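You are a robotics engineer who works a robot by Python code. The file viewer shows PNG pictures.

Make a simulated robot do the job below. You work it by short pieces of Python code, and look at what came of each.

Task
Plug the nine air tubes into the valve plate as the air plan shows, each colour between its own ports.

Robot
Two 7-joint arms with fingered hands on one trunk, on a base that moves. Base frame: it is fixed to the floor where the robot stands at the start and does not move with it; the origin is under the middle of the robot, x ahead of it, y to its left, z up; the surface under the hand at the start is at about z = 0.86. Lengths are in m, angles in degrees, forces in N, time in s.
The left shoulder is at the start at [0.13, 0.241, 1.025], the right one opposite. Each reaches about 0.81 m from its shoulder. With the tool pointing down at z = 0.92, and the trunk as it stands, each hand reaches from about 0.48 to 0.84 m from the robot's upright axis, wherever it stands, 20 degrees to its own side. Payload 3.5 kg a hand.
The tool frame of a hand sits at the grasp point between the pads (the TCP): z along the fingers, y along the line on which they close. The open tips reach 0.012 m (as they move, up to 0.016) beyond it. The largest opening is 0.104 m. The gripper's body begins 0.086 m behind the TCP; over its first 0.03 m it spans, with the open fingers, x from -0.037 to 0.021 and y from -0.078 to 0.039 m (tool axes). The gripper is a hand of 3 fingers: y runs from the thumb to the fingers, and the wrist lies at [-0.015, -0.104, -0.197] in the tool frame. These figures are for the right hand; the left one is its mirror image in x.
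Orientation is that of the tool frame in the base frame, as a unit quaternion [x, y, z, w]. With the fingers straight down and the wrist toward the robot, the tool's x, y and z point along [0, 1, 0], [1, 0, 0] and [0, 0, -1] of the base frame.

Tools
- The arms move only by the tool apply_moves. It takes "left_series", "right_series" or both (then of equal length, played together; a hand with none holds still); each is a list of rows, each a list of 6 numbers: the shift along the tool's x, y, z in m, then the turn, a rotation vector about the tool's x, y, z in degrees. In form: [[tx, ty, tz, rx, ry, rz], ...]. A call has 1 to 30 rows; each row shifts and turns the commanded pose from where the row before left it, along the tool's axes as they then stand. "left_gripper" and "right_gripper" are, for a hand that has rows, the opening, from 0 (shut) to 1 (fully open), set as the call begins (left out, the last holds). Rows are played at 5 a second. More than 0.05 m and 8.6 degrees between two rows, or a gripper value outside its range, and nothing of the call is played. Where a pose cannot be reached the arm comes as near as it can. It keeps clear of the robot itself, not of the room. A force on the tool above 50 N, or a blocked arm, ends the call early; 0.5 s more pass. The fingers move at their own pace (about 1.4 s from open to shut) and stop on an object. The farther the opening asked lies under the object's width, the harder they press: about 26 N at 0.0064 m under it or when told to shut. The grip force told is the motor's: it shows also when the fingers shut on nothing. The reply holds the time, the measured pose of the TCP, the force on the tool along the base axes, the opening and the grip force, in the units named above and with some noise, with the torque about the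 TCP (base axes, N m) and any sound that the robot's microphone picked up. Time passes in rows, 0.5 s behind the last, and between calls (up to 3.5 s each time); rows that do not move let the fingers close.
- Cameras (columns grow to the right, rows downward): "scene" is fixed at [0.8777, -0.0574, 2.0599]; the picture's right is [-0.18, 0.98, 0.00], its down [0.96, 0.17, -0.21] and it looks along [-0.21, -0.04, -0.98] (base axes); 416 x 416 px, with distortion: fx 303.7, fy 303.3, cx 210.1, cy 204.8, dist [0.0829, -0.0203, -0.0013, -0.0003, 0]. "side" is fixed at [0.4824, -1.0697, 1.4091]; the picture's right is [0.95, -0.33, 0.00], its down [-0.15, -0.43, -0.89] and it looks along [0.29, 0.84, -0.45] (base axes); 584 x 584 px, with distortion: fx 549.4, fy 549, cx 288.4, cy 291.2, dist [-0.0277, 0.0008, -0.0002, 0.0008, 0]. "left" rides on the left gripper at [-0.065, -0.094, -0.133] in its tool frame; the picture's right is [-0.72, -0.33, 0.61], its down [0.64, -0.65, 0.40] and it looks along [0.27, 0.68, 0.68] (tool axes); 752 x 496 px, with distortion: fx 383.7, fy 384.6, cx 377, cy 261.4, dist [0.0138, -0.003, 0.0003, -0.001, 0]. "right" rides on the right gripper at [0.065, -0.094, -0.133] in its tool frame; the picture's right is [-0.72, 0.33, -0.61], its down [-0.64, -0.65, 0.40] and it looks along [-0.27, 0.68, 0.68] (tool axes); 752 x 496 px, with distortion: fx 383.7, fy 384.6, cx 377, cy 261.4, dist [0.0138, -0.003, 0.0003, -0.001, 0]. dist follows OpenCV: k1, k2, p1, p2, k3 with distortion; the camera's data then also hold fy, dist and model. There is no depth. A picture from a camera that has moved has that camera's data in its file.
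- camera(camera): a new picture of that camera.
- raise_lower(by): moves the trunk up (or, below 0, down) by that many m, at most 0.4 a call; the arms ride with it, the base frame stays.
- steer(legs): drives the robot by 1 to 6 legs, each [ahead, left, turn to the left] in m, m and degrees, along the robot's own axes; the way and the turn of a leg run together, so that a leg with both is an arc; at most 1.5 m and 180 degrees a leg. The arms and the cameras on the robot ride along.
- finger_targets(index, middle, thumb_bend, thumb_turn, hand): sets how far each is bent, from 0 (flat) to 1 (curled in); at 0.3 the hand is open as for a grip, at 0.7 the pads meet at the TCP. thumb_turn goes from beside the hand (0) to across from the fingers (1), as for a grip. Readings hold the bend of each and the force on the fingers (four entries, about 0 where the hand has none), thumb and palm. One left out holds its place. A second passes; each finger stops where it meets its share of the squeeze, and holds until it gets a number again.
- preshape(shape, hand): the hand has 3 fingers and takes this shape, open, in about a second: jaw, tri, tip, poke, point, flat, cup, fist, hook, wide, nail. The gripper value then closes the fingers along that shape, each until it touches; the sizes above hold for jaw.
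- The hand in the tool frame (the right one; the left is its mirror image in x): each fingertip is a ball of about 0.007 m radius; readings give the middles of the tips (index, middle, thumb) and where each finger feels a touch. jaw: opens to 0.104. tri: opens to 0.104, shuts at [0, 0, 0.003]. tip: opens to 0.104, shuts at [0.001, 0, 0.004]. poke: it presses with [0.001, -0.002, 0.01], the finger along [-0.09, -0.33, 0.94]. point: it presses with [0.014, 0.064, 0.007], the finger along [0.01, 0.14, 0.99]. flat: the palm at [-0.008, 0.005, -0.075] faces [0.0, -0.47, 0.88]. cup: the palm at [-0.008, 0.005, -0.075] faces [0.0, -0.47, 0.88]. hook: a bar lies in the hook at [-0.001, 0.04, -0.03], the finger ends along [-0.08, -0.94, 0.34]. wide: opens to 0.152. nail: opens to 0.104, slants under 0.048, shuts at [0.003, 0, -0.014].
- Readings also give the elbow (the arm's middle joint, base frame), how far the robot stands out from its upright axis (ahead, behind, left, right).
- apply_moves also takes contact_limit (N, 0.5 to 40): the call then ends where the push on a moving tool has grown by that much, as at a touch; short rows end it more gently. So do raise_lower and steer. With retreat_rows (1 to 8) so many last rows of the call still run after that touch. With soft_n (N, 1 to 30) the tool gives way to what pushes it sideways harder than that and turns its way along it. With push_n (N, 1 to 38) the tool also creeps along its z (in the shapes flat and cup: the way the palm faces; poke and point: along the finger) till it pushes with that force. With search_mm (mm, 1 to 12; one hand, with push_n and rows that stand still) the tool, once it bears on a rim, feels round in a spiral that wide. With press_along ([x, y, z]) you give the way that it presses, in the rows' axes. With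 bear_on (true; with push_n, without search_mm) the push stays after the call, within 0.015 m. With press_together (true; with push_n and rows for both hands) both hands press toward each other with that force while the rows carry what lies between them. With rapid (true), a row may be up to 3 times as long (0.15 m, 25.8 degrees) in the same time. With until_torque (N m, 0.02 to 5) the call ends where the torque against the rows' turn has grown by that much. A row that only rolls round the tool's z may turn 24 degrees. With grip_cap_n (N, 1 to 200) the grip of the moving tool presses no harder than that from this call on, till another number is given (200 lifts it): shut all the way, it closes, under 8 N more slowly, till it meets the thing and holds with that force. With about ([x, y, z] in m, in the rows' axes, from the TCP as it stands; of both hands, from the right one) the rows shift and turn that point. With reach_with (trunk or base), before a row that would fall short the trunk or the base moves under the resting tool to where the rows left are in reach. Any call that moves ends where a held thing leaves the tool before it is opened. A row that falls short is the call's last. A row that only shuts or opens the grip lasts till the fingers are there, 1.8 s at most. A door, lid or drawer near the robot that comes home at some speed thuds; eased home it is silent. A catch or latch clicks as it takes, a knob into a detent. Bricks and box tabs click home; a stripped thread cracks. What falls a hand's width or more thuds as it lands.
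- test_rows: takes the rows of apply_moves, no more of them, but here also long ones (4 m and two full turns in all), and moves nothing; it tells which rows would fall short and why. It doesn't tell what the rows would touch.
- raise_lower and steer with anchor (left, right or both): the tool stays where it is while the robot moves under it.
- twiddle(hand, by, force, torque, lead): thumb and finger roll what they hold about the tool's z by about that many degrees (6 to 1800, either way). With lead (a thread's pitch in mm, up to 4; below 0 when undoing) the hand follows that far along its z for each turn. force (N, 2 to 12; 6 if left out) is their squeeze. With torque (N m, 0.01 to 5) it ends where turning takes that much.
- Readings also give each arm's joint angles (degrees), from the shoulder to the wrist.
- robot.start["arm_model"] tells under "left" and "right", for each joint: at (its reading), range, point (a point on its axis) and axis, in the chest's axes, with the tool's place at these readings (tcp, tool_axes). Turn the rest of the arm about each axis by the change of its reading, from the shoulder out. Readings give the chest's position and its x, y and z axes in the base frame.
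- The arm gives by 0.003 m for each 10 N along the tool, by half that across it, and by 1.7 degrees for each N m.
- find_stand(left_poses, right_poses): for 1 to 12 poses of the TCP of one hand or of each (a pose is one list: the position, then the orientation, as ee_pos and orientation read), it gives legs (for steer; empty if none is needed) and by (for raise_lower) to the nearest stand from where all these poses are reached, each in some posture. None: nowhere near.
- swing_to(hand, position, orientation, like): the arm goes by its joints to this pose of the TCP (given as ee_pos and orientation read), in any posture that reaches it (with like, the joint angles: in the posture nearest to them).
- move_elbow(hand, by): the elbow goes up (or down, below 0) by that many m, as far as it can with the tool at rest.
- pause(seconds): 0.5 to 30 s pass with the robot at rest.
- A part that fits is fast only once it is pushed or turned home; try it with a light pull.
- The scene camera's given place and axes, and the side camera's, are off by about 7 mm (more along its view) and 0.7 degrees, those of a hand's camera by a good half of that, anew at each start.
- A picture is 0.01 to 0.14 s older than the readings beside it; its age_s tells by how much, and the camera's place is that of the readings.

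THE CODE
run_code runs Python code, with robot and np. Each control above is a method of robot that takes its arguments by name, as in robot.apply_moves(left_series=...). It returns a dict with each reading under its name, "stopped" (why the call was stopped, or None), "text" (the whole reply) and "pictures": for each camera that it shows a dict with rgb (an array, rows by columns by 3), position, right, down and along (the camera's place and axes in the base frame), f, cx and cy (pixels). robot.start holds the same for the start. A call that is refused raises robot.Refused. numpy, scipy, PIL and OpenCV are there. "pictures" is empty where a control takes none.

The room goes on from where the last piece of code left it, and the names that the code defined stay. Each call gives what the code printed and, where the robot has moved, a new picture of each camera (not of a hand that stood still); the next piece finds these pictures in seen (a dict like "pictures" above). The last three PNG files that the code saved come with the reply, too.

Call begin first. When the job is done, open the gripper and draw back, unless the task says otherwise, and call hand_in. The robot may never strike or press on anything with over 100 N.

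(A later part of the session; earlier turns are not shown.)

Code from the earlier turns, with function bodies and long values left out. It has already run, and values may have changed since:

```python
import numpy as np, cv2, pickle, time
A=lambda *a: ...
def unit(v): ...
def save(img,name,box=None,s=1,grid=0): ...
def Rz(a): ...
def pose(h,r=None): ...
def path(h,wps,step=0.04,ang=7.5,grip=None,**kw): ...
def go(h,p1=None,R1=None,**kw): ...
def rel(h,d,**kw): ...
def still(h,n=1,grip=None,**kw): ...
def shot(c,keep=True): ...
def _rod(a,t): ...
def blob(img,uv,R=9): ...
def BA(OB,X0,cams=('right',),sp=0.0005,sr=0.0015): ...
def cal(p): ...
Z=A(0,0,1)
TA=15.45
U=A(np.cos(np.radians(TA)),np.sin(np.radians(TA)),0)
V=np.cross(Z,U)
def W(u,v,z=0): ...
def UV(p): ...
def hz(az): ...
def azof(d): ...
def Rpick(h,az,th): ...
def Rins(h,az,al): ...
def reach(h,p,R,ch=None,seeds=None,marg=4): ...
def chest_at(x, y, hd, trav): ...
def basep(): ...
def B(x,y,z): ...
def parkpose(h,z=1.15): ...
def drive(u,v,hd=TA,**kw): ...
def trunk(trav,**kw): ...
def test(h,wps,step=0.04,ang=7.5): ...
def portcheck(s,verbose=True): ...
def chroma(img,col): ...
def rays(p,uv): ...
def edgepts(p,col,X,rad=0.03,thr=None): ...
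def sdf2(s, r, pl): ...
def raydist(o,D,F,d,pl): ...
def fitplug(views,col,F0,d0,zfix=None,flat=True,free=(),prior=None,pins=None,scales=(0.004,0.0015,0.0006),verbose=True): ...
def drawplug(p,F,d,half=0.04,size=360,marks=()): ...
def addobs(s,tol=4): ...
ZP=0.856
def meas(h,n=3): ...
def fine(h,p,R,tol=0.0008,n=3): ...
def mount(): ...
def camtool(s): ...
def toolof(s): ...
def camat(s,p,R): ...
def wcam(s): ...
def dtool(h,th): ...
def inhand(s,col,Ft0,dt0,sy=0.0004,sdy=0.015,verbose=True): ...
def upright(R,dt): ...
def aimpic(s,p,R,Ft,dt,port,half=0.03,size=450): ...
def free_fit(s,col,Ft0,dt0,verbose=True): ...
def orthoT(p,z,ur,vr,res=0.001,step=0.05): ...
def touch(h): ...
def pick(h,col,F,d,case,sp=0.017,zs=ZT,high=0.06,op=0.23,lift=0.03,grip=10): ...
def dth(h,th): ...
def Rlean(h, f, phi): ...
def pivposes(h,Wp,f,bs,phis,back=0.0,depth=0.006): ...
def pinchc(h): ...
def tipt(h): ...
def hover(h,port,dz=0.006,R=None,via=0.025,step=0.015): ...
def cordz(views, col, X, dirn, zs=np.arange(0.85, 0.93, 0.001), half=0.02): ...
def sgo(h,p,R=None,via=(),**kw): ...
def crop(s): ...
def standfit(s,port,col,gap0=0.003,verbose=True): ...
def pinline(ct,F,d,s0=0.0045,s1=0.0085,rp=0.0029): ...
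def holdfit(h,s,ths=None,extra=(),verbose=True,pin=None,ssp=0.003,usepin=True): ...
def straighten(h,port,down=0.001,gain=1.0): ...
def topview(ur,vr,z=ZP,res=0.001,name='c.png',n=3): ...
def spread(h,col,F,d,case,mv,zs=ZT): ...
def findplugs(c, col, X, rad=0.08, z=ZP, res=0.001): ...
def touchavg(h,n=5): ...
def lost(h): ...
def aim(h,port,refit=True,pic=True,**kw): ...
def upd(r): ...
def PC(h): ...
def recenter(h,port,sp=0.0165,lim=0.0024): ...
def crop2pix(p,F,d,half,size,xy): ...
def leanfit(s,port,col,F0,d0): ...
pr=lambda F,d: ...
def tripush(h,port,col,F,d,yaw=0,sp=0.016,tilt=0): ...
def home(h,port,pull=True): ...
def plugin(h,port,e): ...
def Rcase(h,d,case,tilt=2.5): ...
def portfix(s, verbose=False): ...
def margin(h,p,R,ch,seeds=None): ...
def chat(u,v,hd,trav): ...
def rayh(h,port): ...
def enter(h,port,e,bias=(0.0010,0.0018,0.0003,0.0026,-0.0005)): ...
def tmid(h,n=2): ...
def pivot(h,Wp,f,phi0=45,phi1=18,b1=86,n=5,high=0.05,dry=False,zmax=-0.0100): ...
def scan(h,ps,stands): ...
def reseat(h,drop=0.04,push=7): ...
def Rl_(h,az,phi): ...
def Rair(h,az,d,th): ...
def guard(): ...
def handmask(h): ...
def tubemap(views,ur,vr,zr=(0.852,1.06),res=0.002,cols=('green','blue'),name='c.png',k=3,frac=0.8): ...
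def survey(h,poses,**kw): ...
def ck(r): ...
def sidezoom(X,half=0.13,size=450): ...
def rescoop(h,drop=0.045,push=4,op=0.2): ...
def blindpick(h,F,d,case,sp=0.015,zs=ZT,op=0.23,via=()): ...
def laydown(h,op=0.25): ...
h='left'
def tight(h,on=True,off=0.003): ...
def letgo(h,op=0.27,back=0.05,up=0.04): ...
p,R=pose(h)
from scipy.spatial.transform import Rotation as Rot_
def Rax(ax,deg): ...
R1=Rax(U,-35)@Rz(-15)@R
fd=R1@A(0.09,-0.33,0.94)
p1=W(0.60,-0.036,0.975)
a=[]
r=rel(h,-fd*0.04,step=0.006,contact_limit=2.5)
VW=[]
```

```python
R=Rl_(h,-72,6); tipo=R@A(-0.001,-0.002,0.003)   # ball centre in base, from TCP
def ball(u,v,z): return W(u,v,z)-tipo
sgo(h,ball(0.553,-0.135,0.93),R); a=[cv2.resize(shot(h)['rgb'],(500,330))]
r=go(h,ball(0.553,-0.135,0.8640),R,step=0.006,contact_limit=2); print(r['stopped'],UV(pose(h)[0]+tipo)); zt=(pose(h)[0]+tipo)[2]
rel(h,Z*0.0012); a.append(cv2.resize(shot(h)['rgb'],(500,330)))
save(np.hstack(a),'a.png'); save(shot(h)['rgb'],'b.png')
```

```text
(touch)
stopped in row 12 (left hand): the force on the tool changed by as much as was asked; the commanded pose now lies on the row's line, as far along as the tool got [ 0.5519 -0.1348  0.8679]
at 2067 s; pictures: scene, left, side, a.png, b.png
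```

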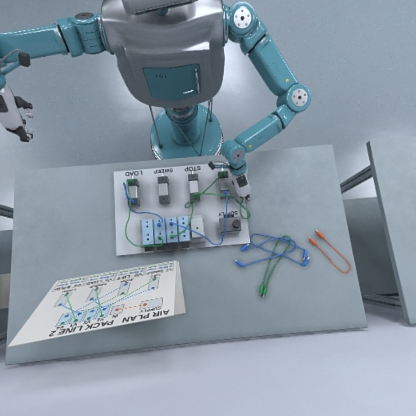

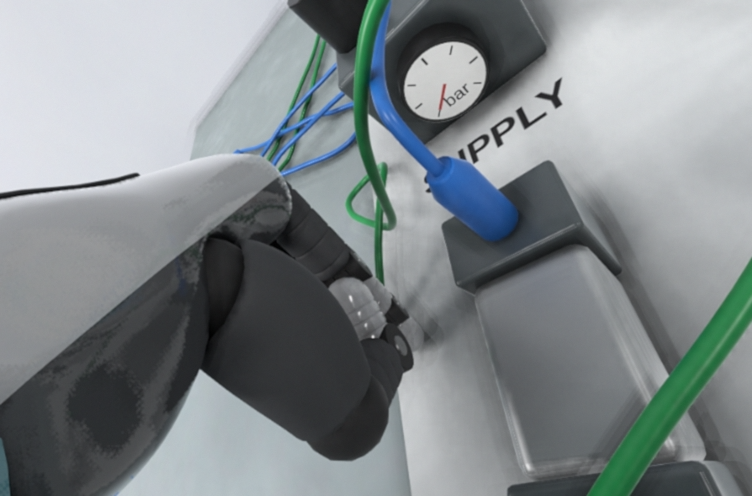

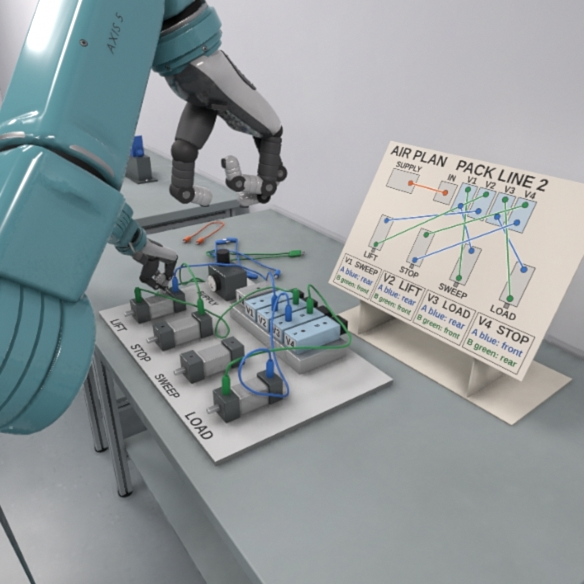

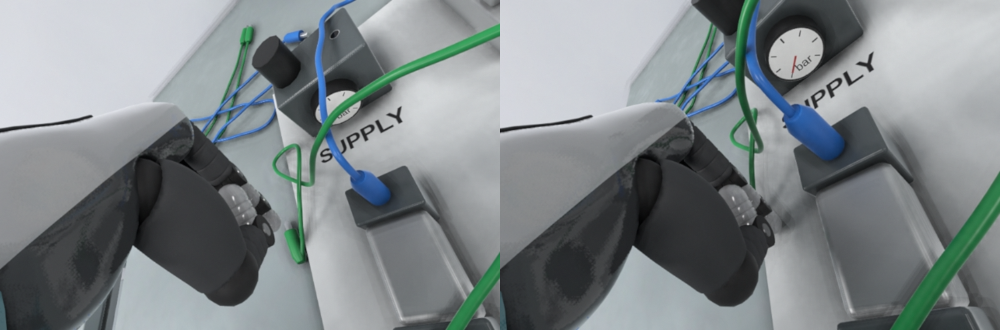

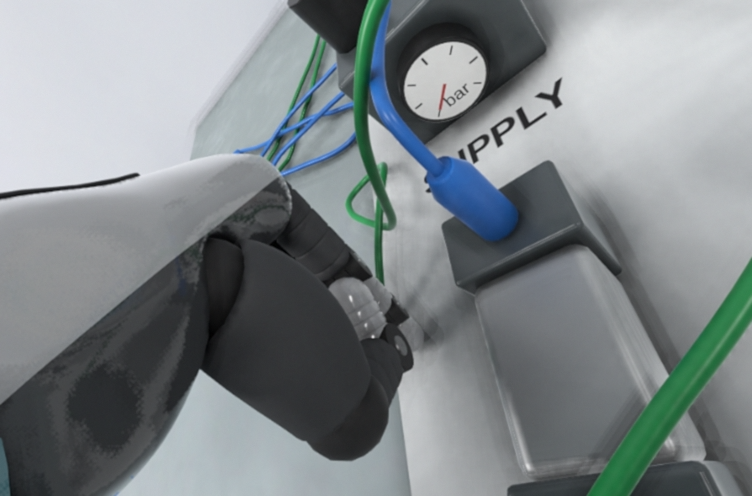

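```python
z0=zt+0.001
wp=[(ball(0.555,-0.118,z0),R),(ball(0.555,-0.1125,z0-0.002),R),(ball(0.555,-0.109,z0-0.006),R),(ball(0.555,-0.104,z0-0.0095),R),(ball(0.555,-0.07,z0-0.0098),R)]
r=path(h,wp,step=0.004,contact_limit=2.2); print(r['stopped'],UV(pose(h)[0]+tipo),r[h+'_force'])
save(shot(h)['rgb'],'b.png'); topview((0.40,0.80),(-0.40,0.15),res=0.0007)
```

```text
(touch)
stopped in row 9 (left hand): the force on the tool changed by as much as was asked; the commanded pose now lies on the row's line, as far along as the tool got [ 0.5567 -0.1119  0.8692] [-0.3, 0.1, 2.0]
at 2069 s; pictures: scene, left, side, b.png, c.png
```

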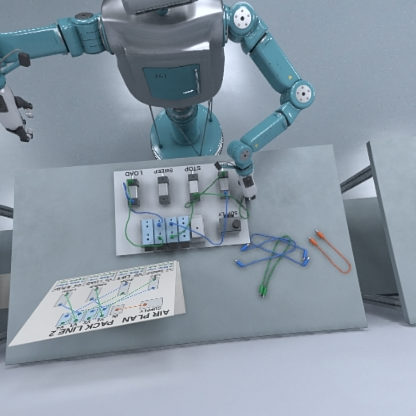

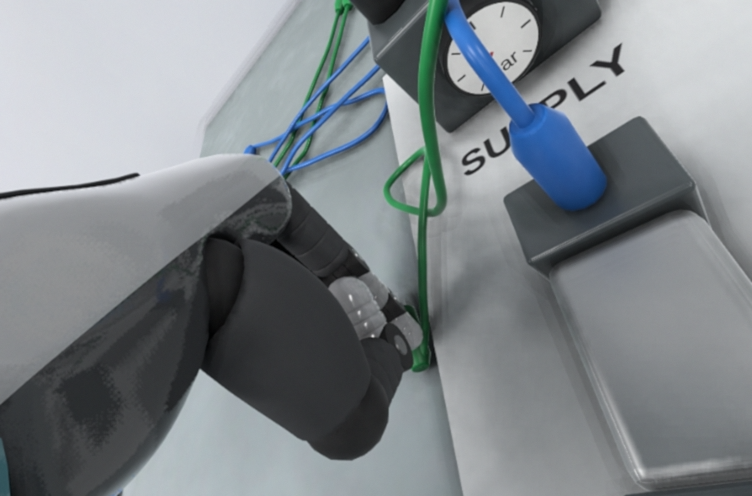

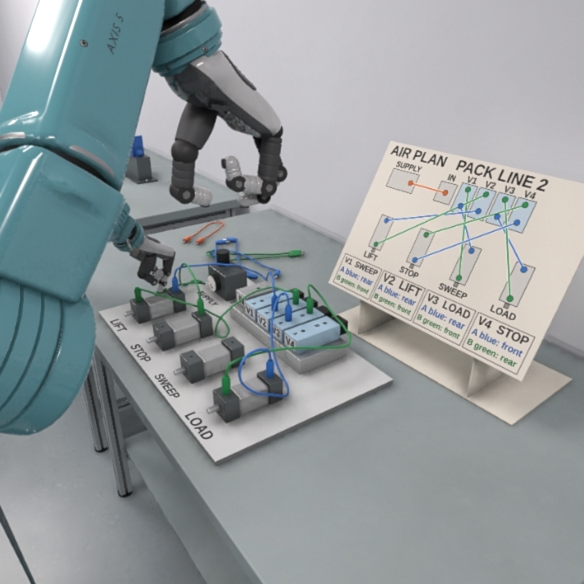

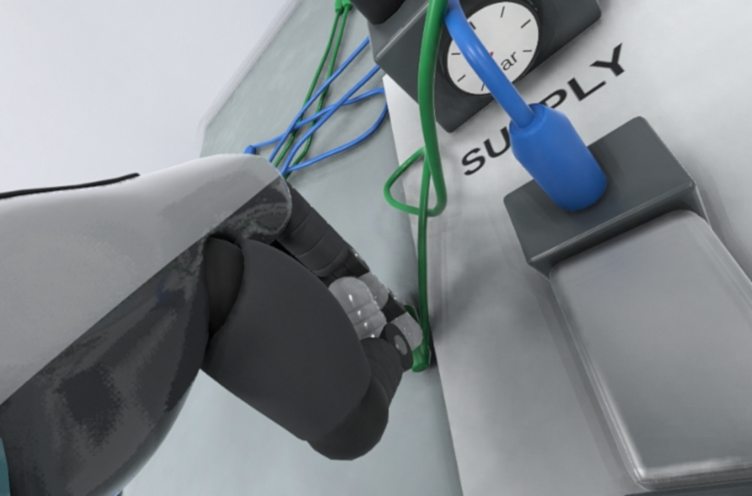

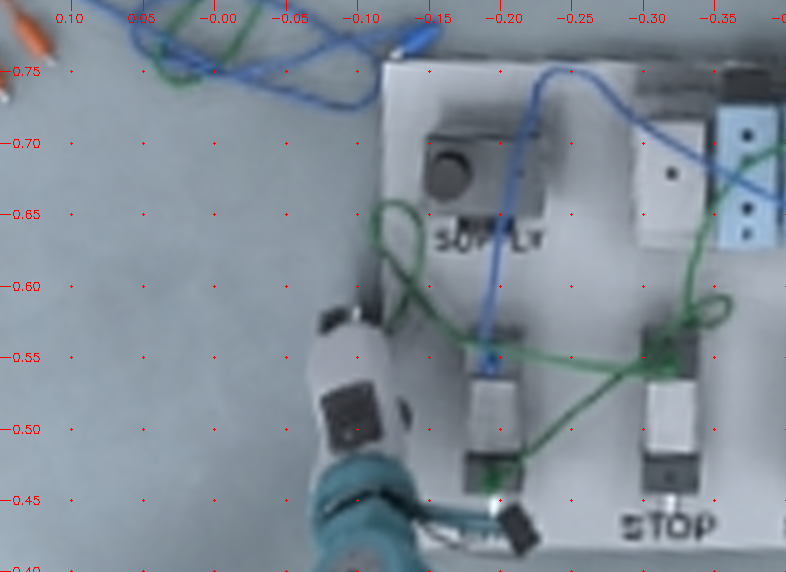

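```python
a=[]
for k in range(3):
    r=rel(h,V*0.008-Z*0.0003,step=0.003,contact_limit=3); print(r['stopped'],UV(pose(h)[0]+tipo),r[h+'_force'],r[h+'_touch']); a.append(cv2.resize(shot(h)['rgb'][220:460,300:540],(480,480)))
    if r['stopped']: break
save(np.hstack(a),'a.png')
```

```text
(touch)
stopped in row 3 (left hand): the force on the tool changed by as much as was asked; the commanded pose now lies on the row's line, as far along as the tool got [ 0.5562 -0.1081  0.8699] [0.3, -0.1, 0.5] [[0.0019, 0.0032, 0.0099], None, None]
at 2071 s; pictures: scene, left, side, a.png
```

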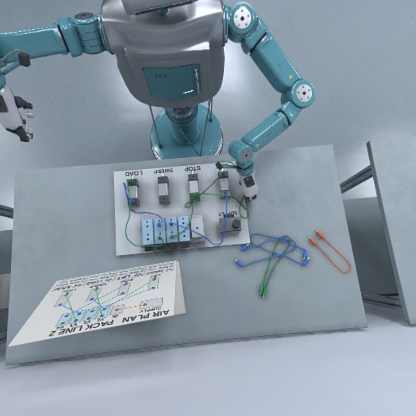

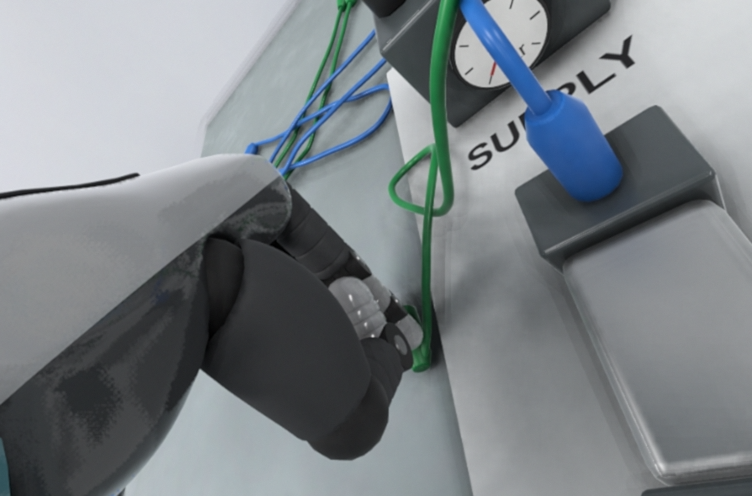

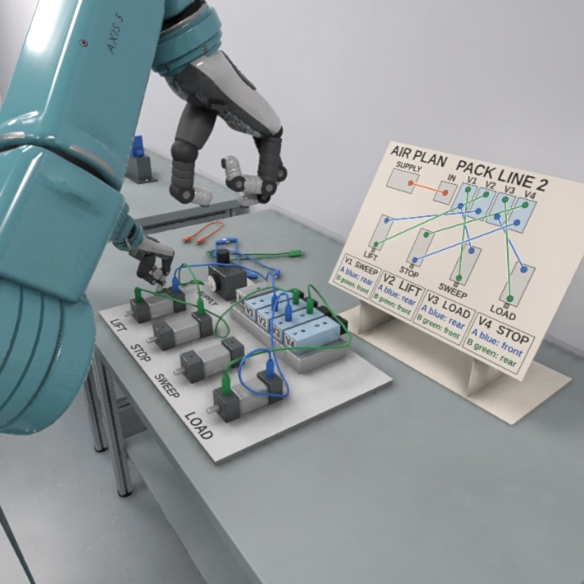

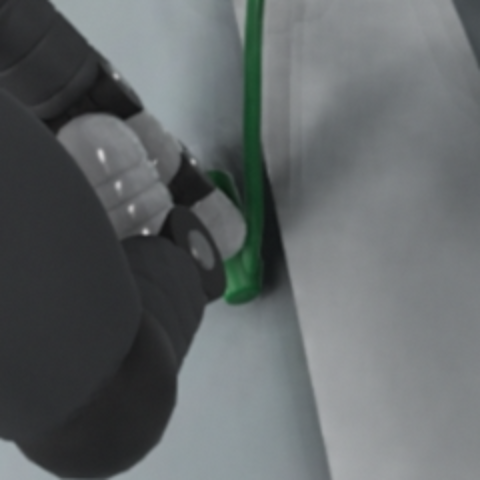

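```python
a=[]; b=UV(pose(h)[0]+tipo)
for k in range(4):
    r=go(h,ball(0.556,b[1]+0.011*(k+1),0.8680),R,step=0.003,contact_limit=7); print(r['stopped'],UV(pose(h)[0]+tipo),r[h+'_force'],r[h+'_touch']); a.append(cv2.resize(shot(h)['rgb'][220:460,300:540],(380,380)))
    if r['stopped']: break
save(np.hstack(a),'a.png')
```

```text
(touch)
stopped in row 4 (left hand): the force on the tool changed by as much as was asked; the commanded pose now lies on the row's line, as far along as the tool got [ 0.5566 -0.0994  0.8709] [-0.5, 0.1, 2.6] [[-0.0025, 0.0049, 0.0097], None, None]
at 2073 s; pictures: scene, left, side, a.png
```

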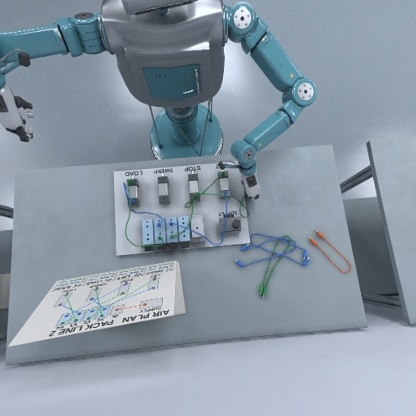

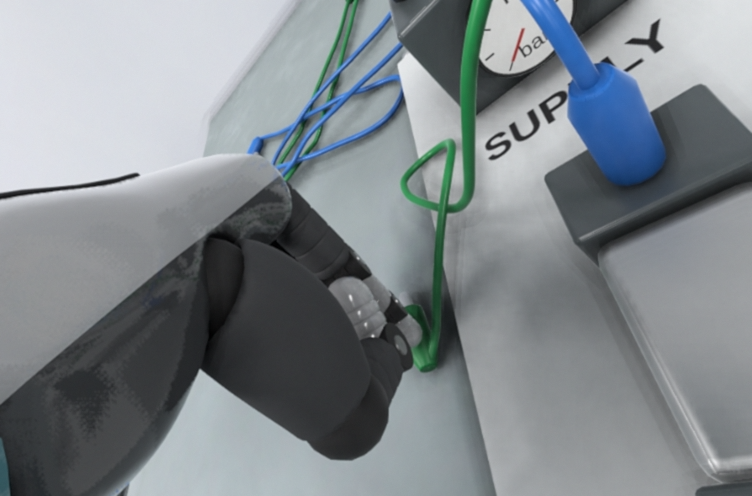

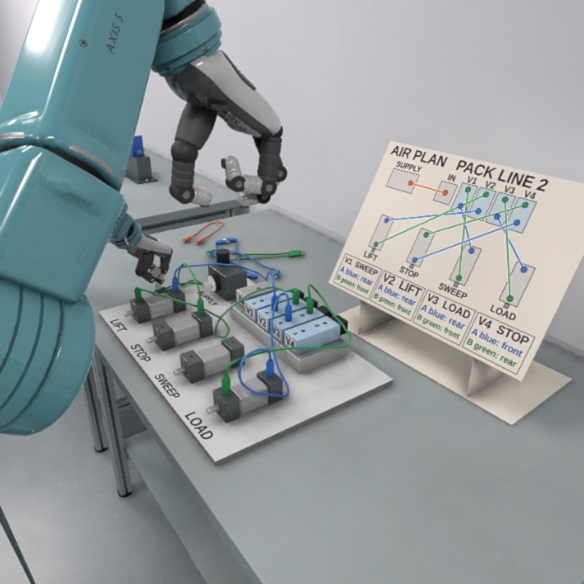

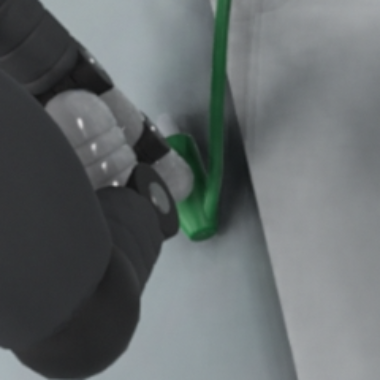

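```python
a=[]
r=rel(h,V*0.004,step=0.002); rel(h,Z*0.012,step=0.006)
ck(go(h,ball(0.522,-0.104,0.880),R,step=0.01,contact_limit=3))
r=go(h,ball(0.522,-0.104,0.855),R,step=0.004,contact_limit=2); zt2=(pose(h)[0]+tipo)[2]; print(zt2); rel(h,Z*0.001)
r=rel(h,-V*0.014,step=0.002,contact_limit=1.8); b=UV(pose(h)[0]+tipo); print(r['stopped'],b); rel(h,V*0.0012)
a.append(cv2.resize(shot(h)['rgb'][200:460,290:550],(380,380)))
r=rel(h,U*0.034,step=0.004,contact_limit=2.5); print(r['stopped'],UV(pose(h)[0]+tipo)); a.append(cv2.resize(shot(h)['rgb'][200:460,290:550],(380,380)))
save(np.hstack(a),'a.png')
```

```text
off target left 0.0047 0.4
  (touch)
0.8580119058506275
  (touch)
stopped in row 6 (left hand): the force on the tool changed by as much as was asked; the commanded pose now lies on the row's line, as far along as the tool got [ 0.5225 -0.1126  0.8601]
None [ 0.5568 -0.112   0.8598]
at 2084 s; pictures: scene, left, side, a.png
```

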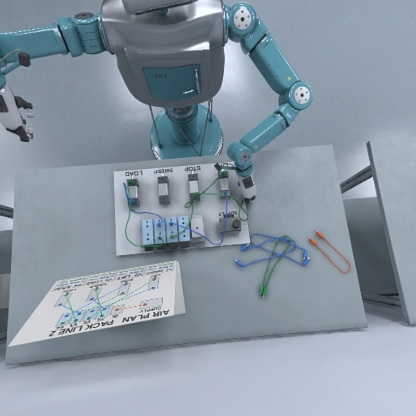

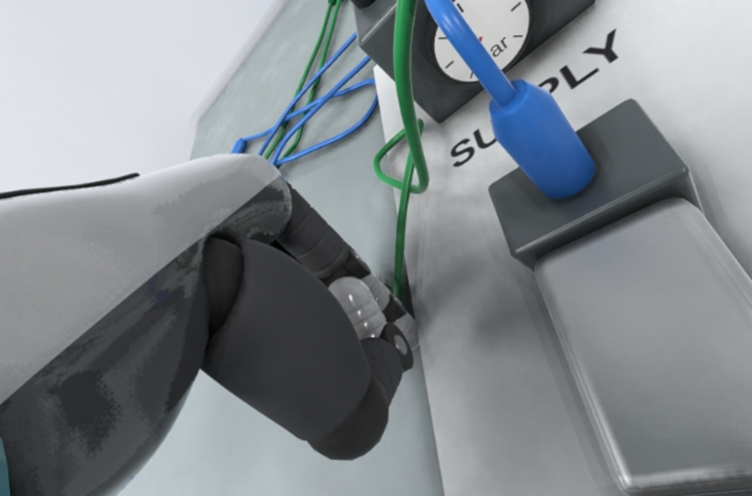

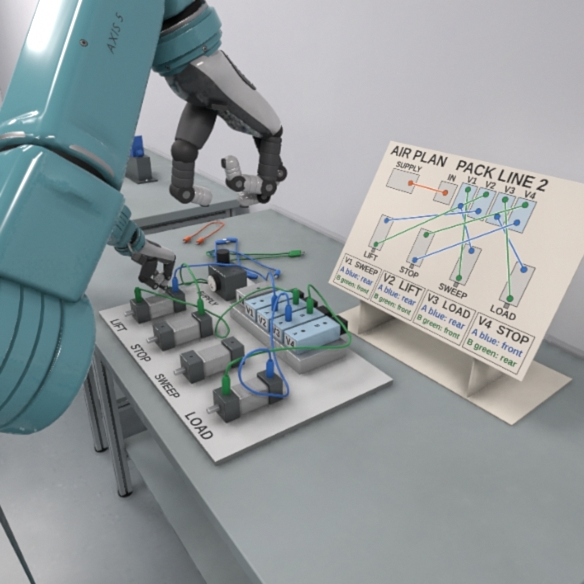

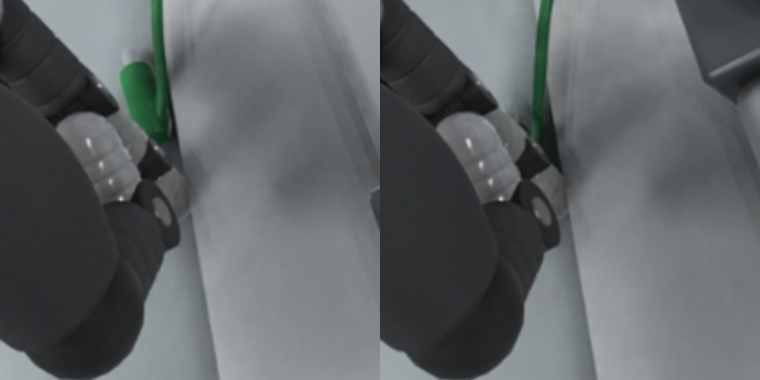

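```python
a=[]
r=rel(h,U*0.008+V*0.003,step=0.004,contact_limit=2.5); print(r['stopped'])
for k in range(2):
    r=rel(h,V*0.02,step=0.005,contact_limit=2.5); print(r['stopped'],UV(pose(h)[0]+tipo)); a.append(cv2.resize(shot(h)['rgb'][150:460,290:600],(500,500)))
    if r['stopped']: break
save(np.hstack(a),'a.png'); topview((0.40,0.80),(-0.40,0.15),res=0.0007)
```

```text
None
None [ 0.5628 -0.0903  0.8603]
None [ 0.5641 -0.0694  0.8591]
at 2087 s; pictures: scene, left, side, a.png, c.png
```

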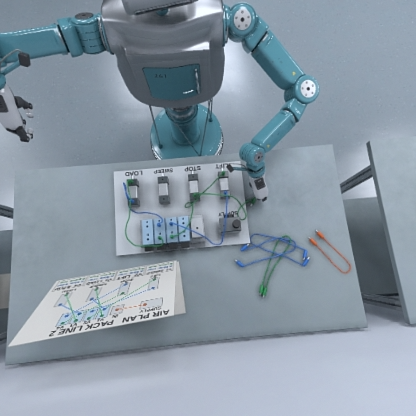

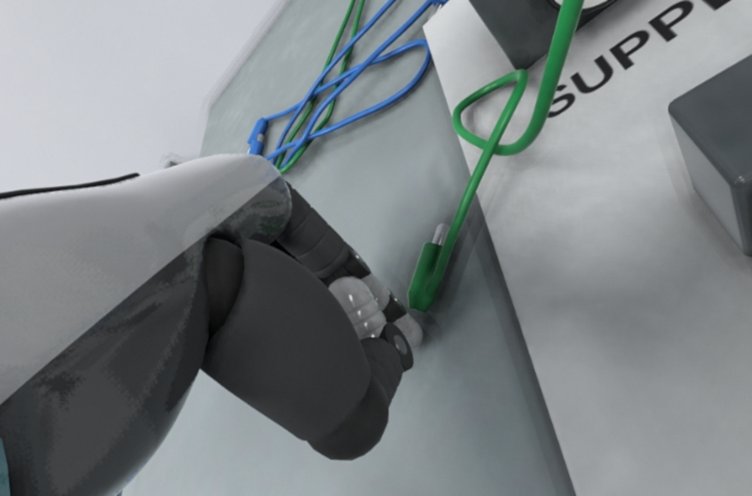

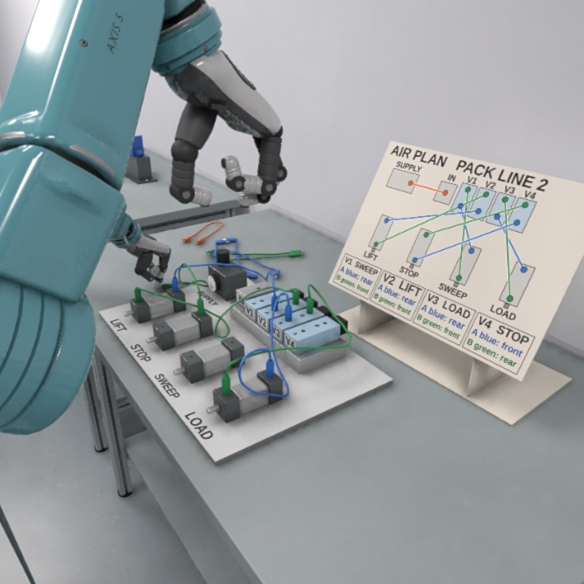

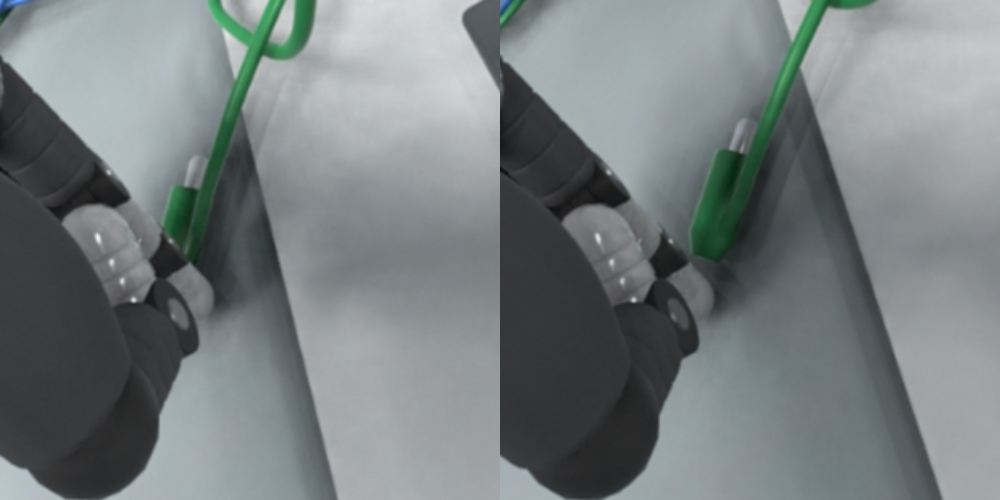

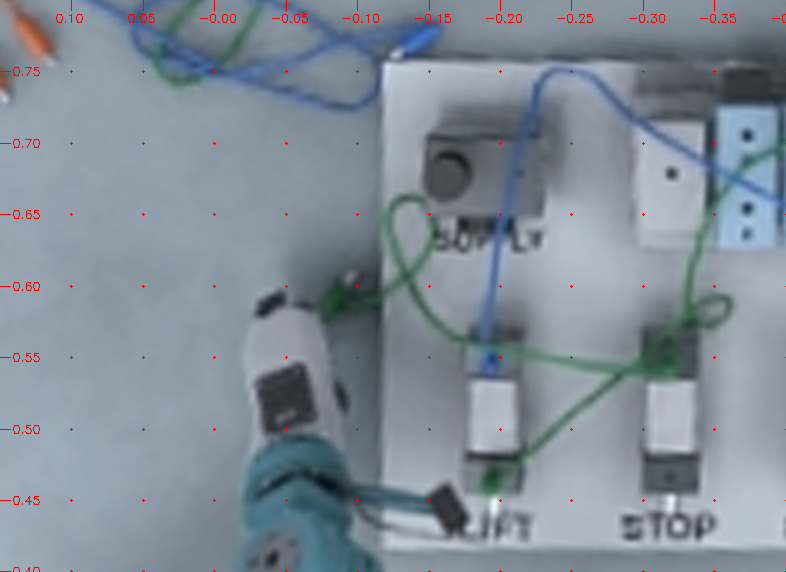

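```python
rel(h,-U*0.008+Z*0.025,step=0.01); s=shot(h); L=findplugs(wcam(s),'green',W(0.59,-0.085,ZP),0.04); F,d=L[0]
n_=np.cross(Z,d); st=F-d*0.001-n_*0.024; print(UV(st),UV(n_))
b=UV(st); b[1]=max(b[1],-0.109)
ck(go(h,ball(b[0],b[1],0.882),R,step=0.012,contact_limit=3)); r=go(h,ball(b[0],b[1],0.8595),R,step=0.004,contact_limit=2); print(r['stopped'])
a=[cv2.resize(shot(h)['rgb'][150:460,290:600],(400,400))]
for azp in (50,70):
    r=rel(h,hz(TA+azp)*0.02,step=0.005,contact_limit=2.5); print(r['stopped'],UV(pose(h)[0]+tipo)); a.append(cv2.resize(shot(h)['rgb'][150:460,290:600],(400,400)))
    if r['stopped']: break
rel(h,-V*0.006-U*0.006,step=0.004); ck(rel(h,Z*0.05-U*0.03,step=0.012,contact_limit=2.5)); s=shot(h); L=findplugs(wcam(s),'green',W(0.61,-0.06,ZP),0.06)
save(np.hstack(a),'a.png')
```

```text
plug green [ 0.6005 -0.0948] az rel -38 score 120
[ 0.5849 -0.113   0.856 ] [ 0.6179  0.7862 -0.    ]
  (touch)
stopped in row 6 (left hand): the force on the tool changed by as much as was asked; the commanded pose now lies on the row's line, as far along as the tool got
None [ 0.5975 -0.092   0.8631]
None [ 0.6052 -0.075   0.8613]
  plug green [ 0.5861 -0.1086] az rel -45 score 82
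at 2100 s; pictures: scene, left, side, a.png
```

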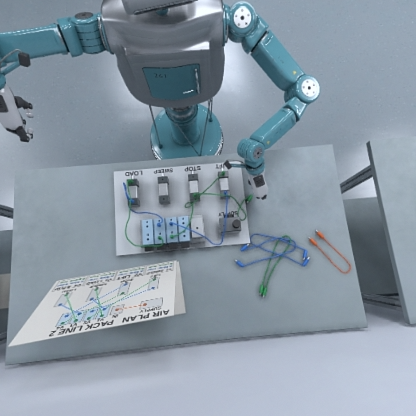

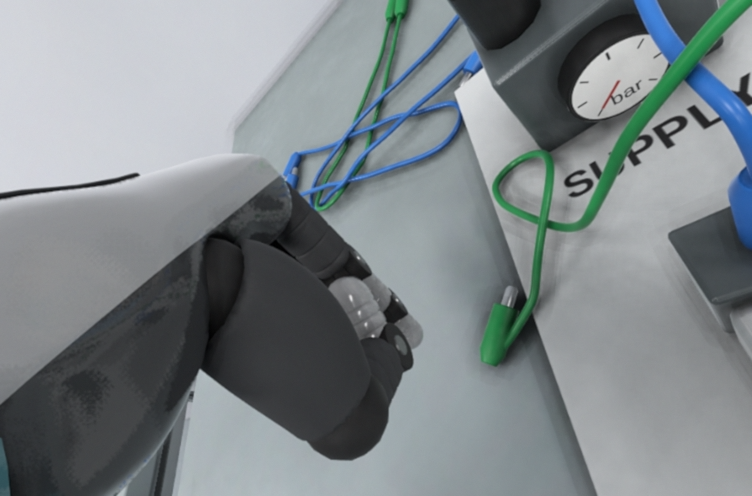

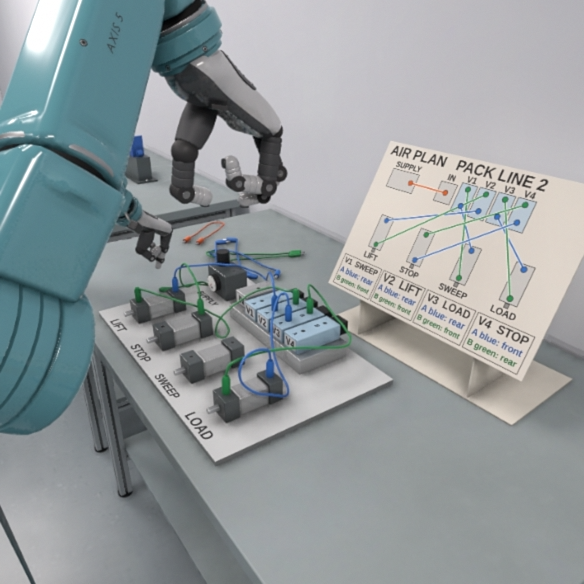

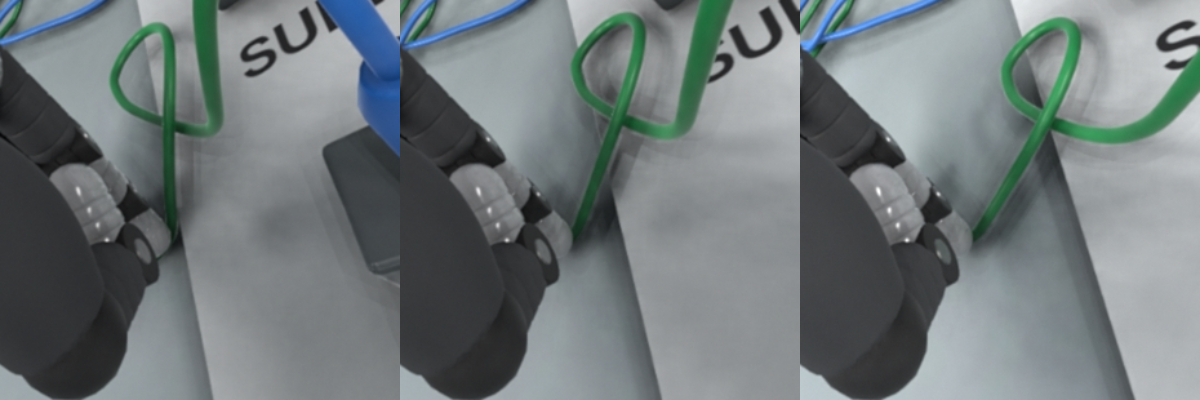

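```python
c=wcam(s)
def onz(c,uv,z):
    d_=rays(c,np.array([uv],float))[0]; return c['position']+d_*(z-c['position'][2])/d_[2]
for uv,z in [((492,360),0.856),((505,345),0.857),((515,328),0.858),((527,310),0.861),((535,285),0.865)]: print(uv,UV(onz(c,uv,z)))
save(cv2.resize(s['rgb'][230:400,440:600],None,fx=4,fy=4,interpolation=cv2.INTER_CUBIC),'a.png')
```

```text
(492, 360) [ 0.5652 -0.0909  0.856 ]
(505, 345) [ 0.5697 -0.1002  0.857 ]
(515, 328) [ 0.5756 -0.108   0.858 ]
(527, 310) [ 0.5806 -0.1174  0.861 ]
(535, 285) [ 0.5889 -0.1262  0.865 ]
at 2100 s; pictures: a.png
```

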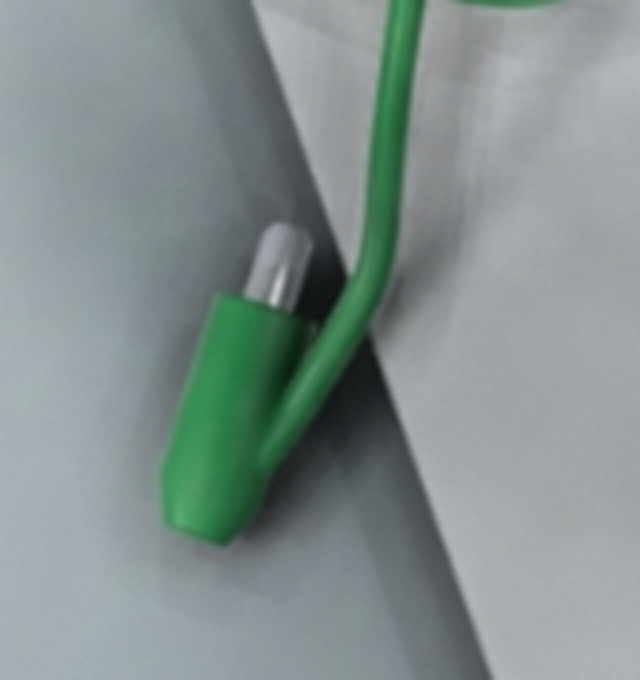

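```python
ck(go(h,ball(0.573,-0.1075,0.882),R,step=0.012,contact_limit=3)); r=go(h,ball(0.573,-0.1075,0.857),R,step=0.003,contact_limit=2); print(r['stopped'],UV(pose(h)[0]+tipo))
r=still(h,4,push_n=2.5); print(r[h+'_force'],UV(pose(h)[0]+tipo))
a=[cv2.resize(shot(h)['rgb'][150:460,290:600],(400,400))]
for dv in [(-0.025,0.035),(-0.025,0.04),(-0.005,0.03)]:
    r=rel(h,W(*dv,0),step=0.005,push_n=2.5); print(r['stopped'],UV(pose(h)[0]+tipo),r[h+'_force']); a.append(cv2.resize(shot(h)['rgb'][150:460,290:600],(400,400)))
    if r['stopped'] or np.hypot(*r[h+'_force'][:2])>5: break
save(np.hstack(a),'a.png'); topview((0.40,0.80),(-0.40,0.15),res=0.0007)
```

```text
(touch)
stopped in row 9 (left hand): the force on the tool changed by as much as was asked; the commanded pose now lies on the row's line, as far along as the tool got [ 0.5703 -0.1085  0.8608]
[-0.7, 0.0, 2.8] [ 0.5707 -0.1071  0.8601]
None [ 0.5466 -0.0731  0.8597] [0.3, 0.4, 1.0]
None [ 0.5225 -0.0311  0.8605] [0.2, 0.2, 0.6]
None [ 0.5166 -0.0025  0.8593] [-0.4, -1.9, 4.4]
at 2113 s; pictures: scene, left, side, a.png, c.png
```

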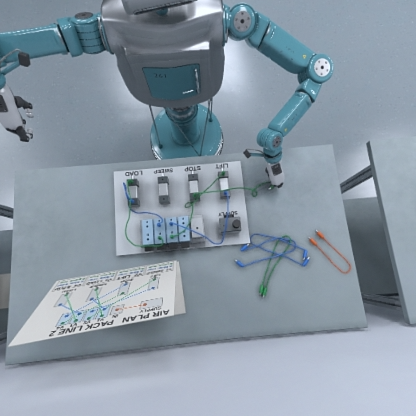

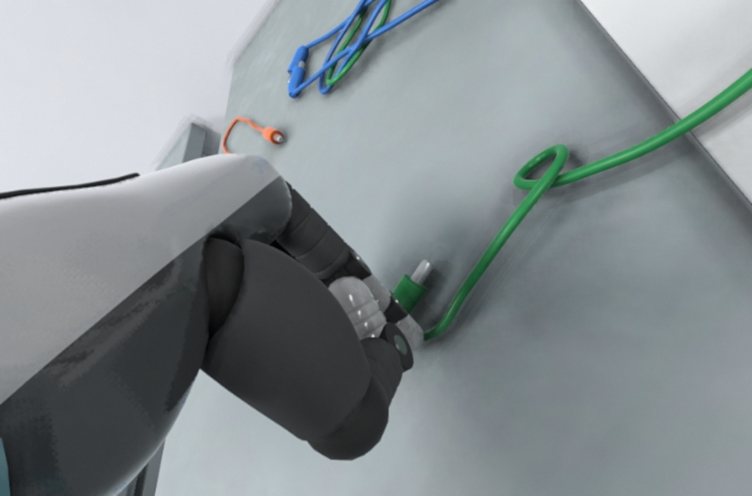

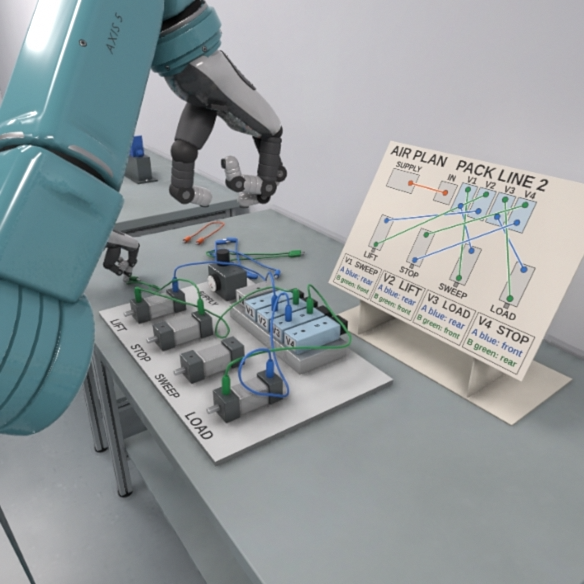

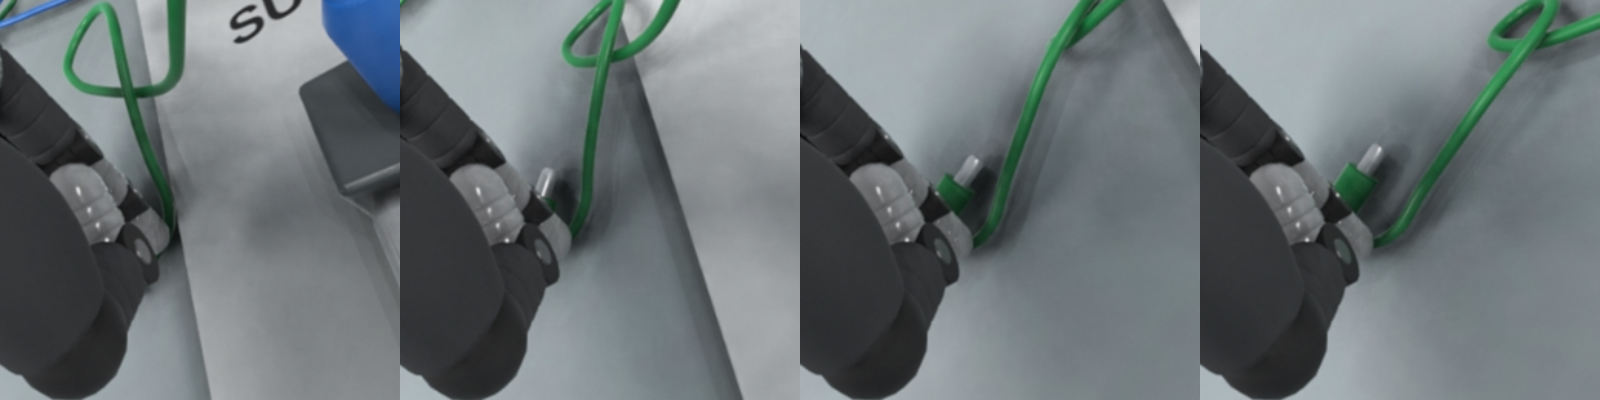

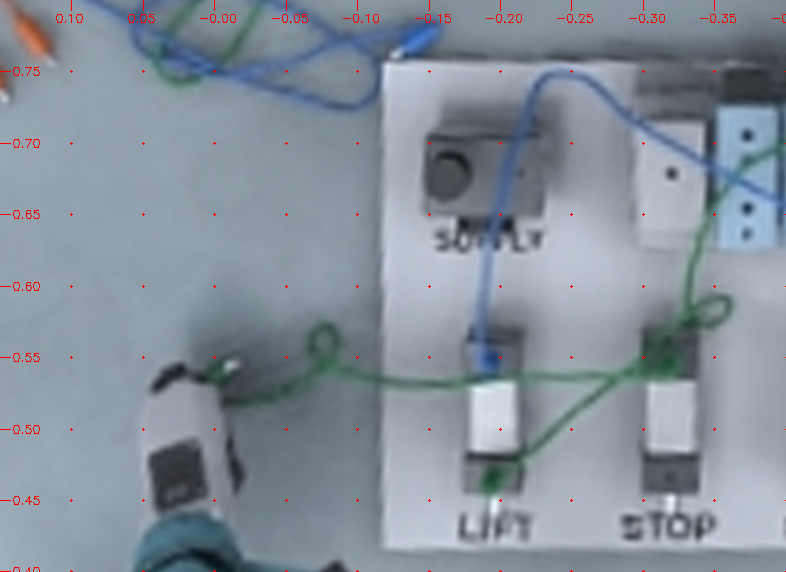

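```python
a=[]
for dv in [(-0.03,0.0),(-0.003,-0.028),(0.04,0.0),(0.05,0.025)]:
    r=rel(h,W(*dv,0),step=0.005,push_n=2.5); print(r['stopped'],UV(pose(h)[0]+tipo),r[h+'_force']); a.append(cv2.resize(shot(h)['rgb'][150:460,290:600],(400,400)))
    if r['stopped'] or np.hypot(*r[h+'_force'][:2])>5: break
save(np.hstack(a),'a.png'); topview((0.40,0.80),(-0.40,0.15),res=0.0007)
```

```text
None [ 0.4877 -0.0017  0.8614] [0.0, -0.4, -0.6]
None [ 0.4844 -0.0285  0.8578] [-0.1, 1.9, 4.4]
None [ 0.522  -0.0307  0.8584] [-3.9, -1.1, 9.5]
None [ 0.5725 -0.0069  0.8573] [-1.2, -0.7, 5.0]
at 2122 s; pictures: scene, left, side, a.png, c.png
```

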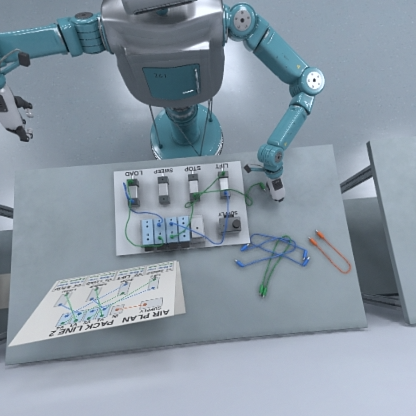

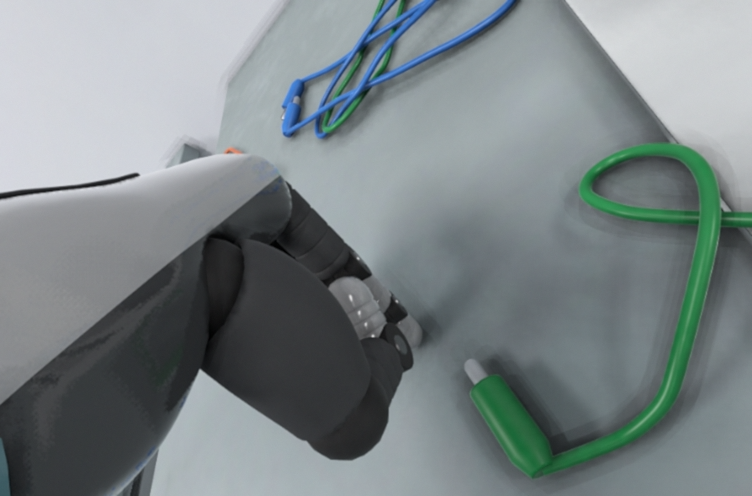

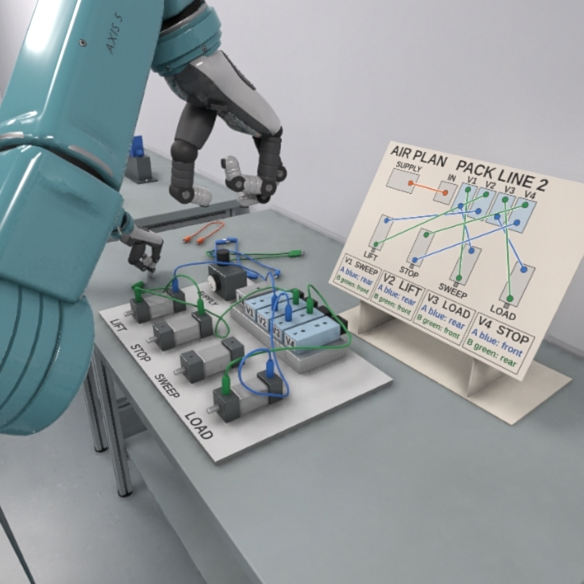

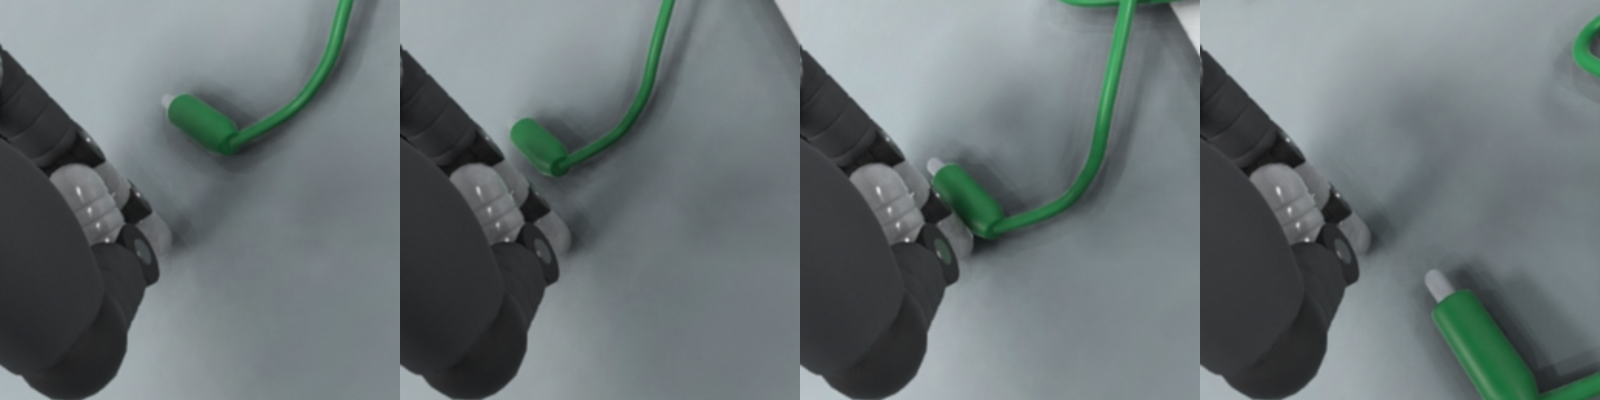

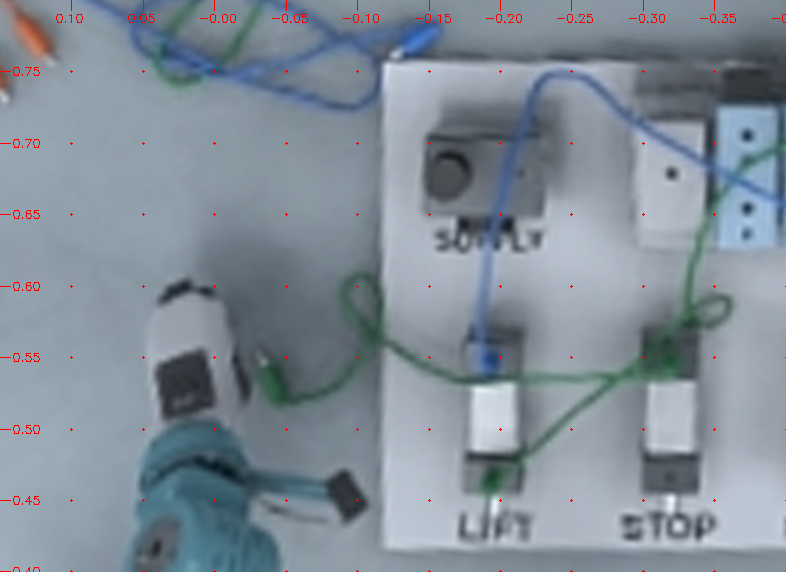

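```python
ck(rel(h,Z*0.035,step=0.012,contact_limit=12)); ck(go(h,ball(0.535,-0.02,0.91),R,step=0.015,contact_limit=3)); s=shot(h); L=findplugs(wcam(s),'green',W(0.535,-0.04,ZP),0.05); F,d=L[0]
def turnplug(F,d,by,zb=0.8595):
    az=azof(d); C=F-d*0.025; sg=np.sign(by); pts=[]
    for t in np.r_[-22*sg,np.linspace(0,by,int(abs(by)/12)+1)]:
        e=hz(az+t); q=C+e*0.022-sg*np.cross(Z,e)*0.013; pts.append(UV(q))
    ck(go(h,ball(pts[0][0],pts[0][1],0.885),R,step=0.012,contact_limit=3)); r=go(h,ball(pts[0][0],pts[0][1],zb),R,step=0.004,contact_limit=2)
    if r['stopped']: print('touch on the way down',UV(pose(h)[0]+tipo)); rel(h,Z*0.001)
    r=path(h,[(ball(q[0],q[1],zb),R) for q in pts[1:]],step=0.005,contact_limit=3); print(r['stopped'])
    rel(h,-sg*np.cross(Z,e)*0.004,step=0.004); ck(rel(h,Z*0.03,step=0.01,contact_limit=3))
turnplug(F,d,80); ck(go(h,ball(0.52,0.0,0.91),R,step=0.015,contact_limit=3)); s=shot(h); L=findplugs(wcam(s),'green',W(0.53,-0.04,ZP),0.06)
```

```text
plug green [ 0.5434 -0.0363] az rel 23 score 146
  off target left 0.0045 0.2
None
  plug green [ 0.5174 -0.0182] az rel 86 score 185
at 2137 s; pictures: scene, left, side
```

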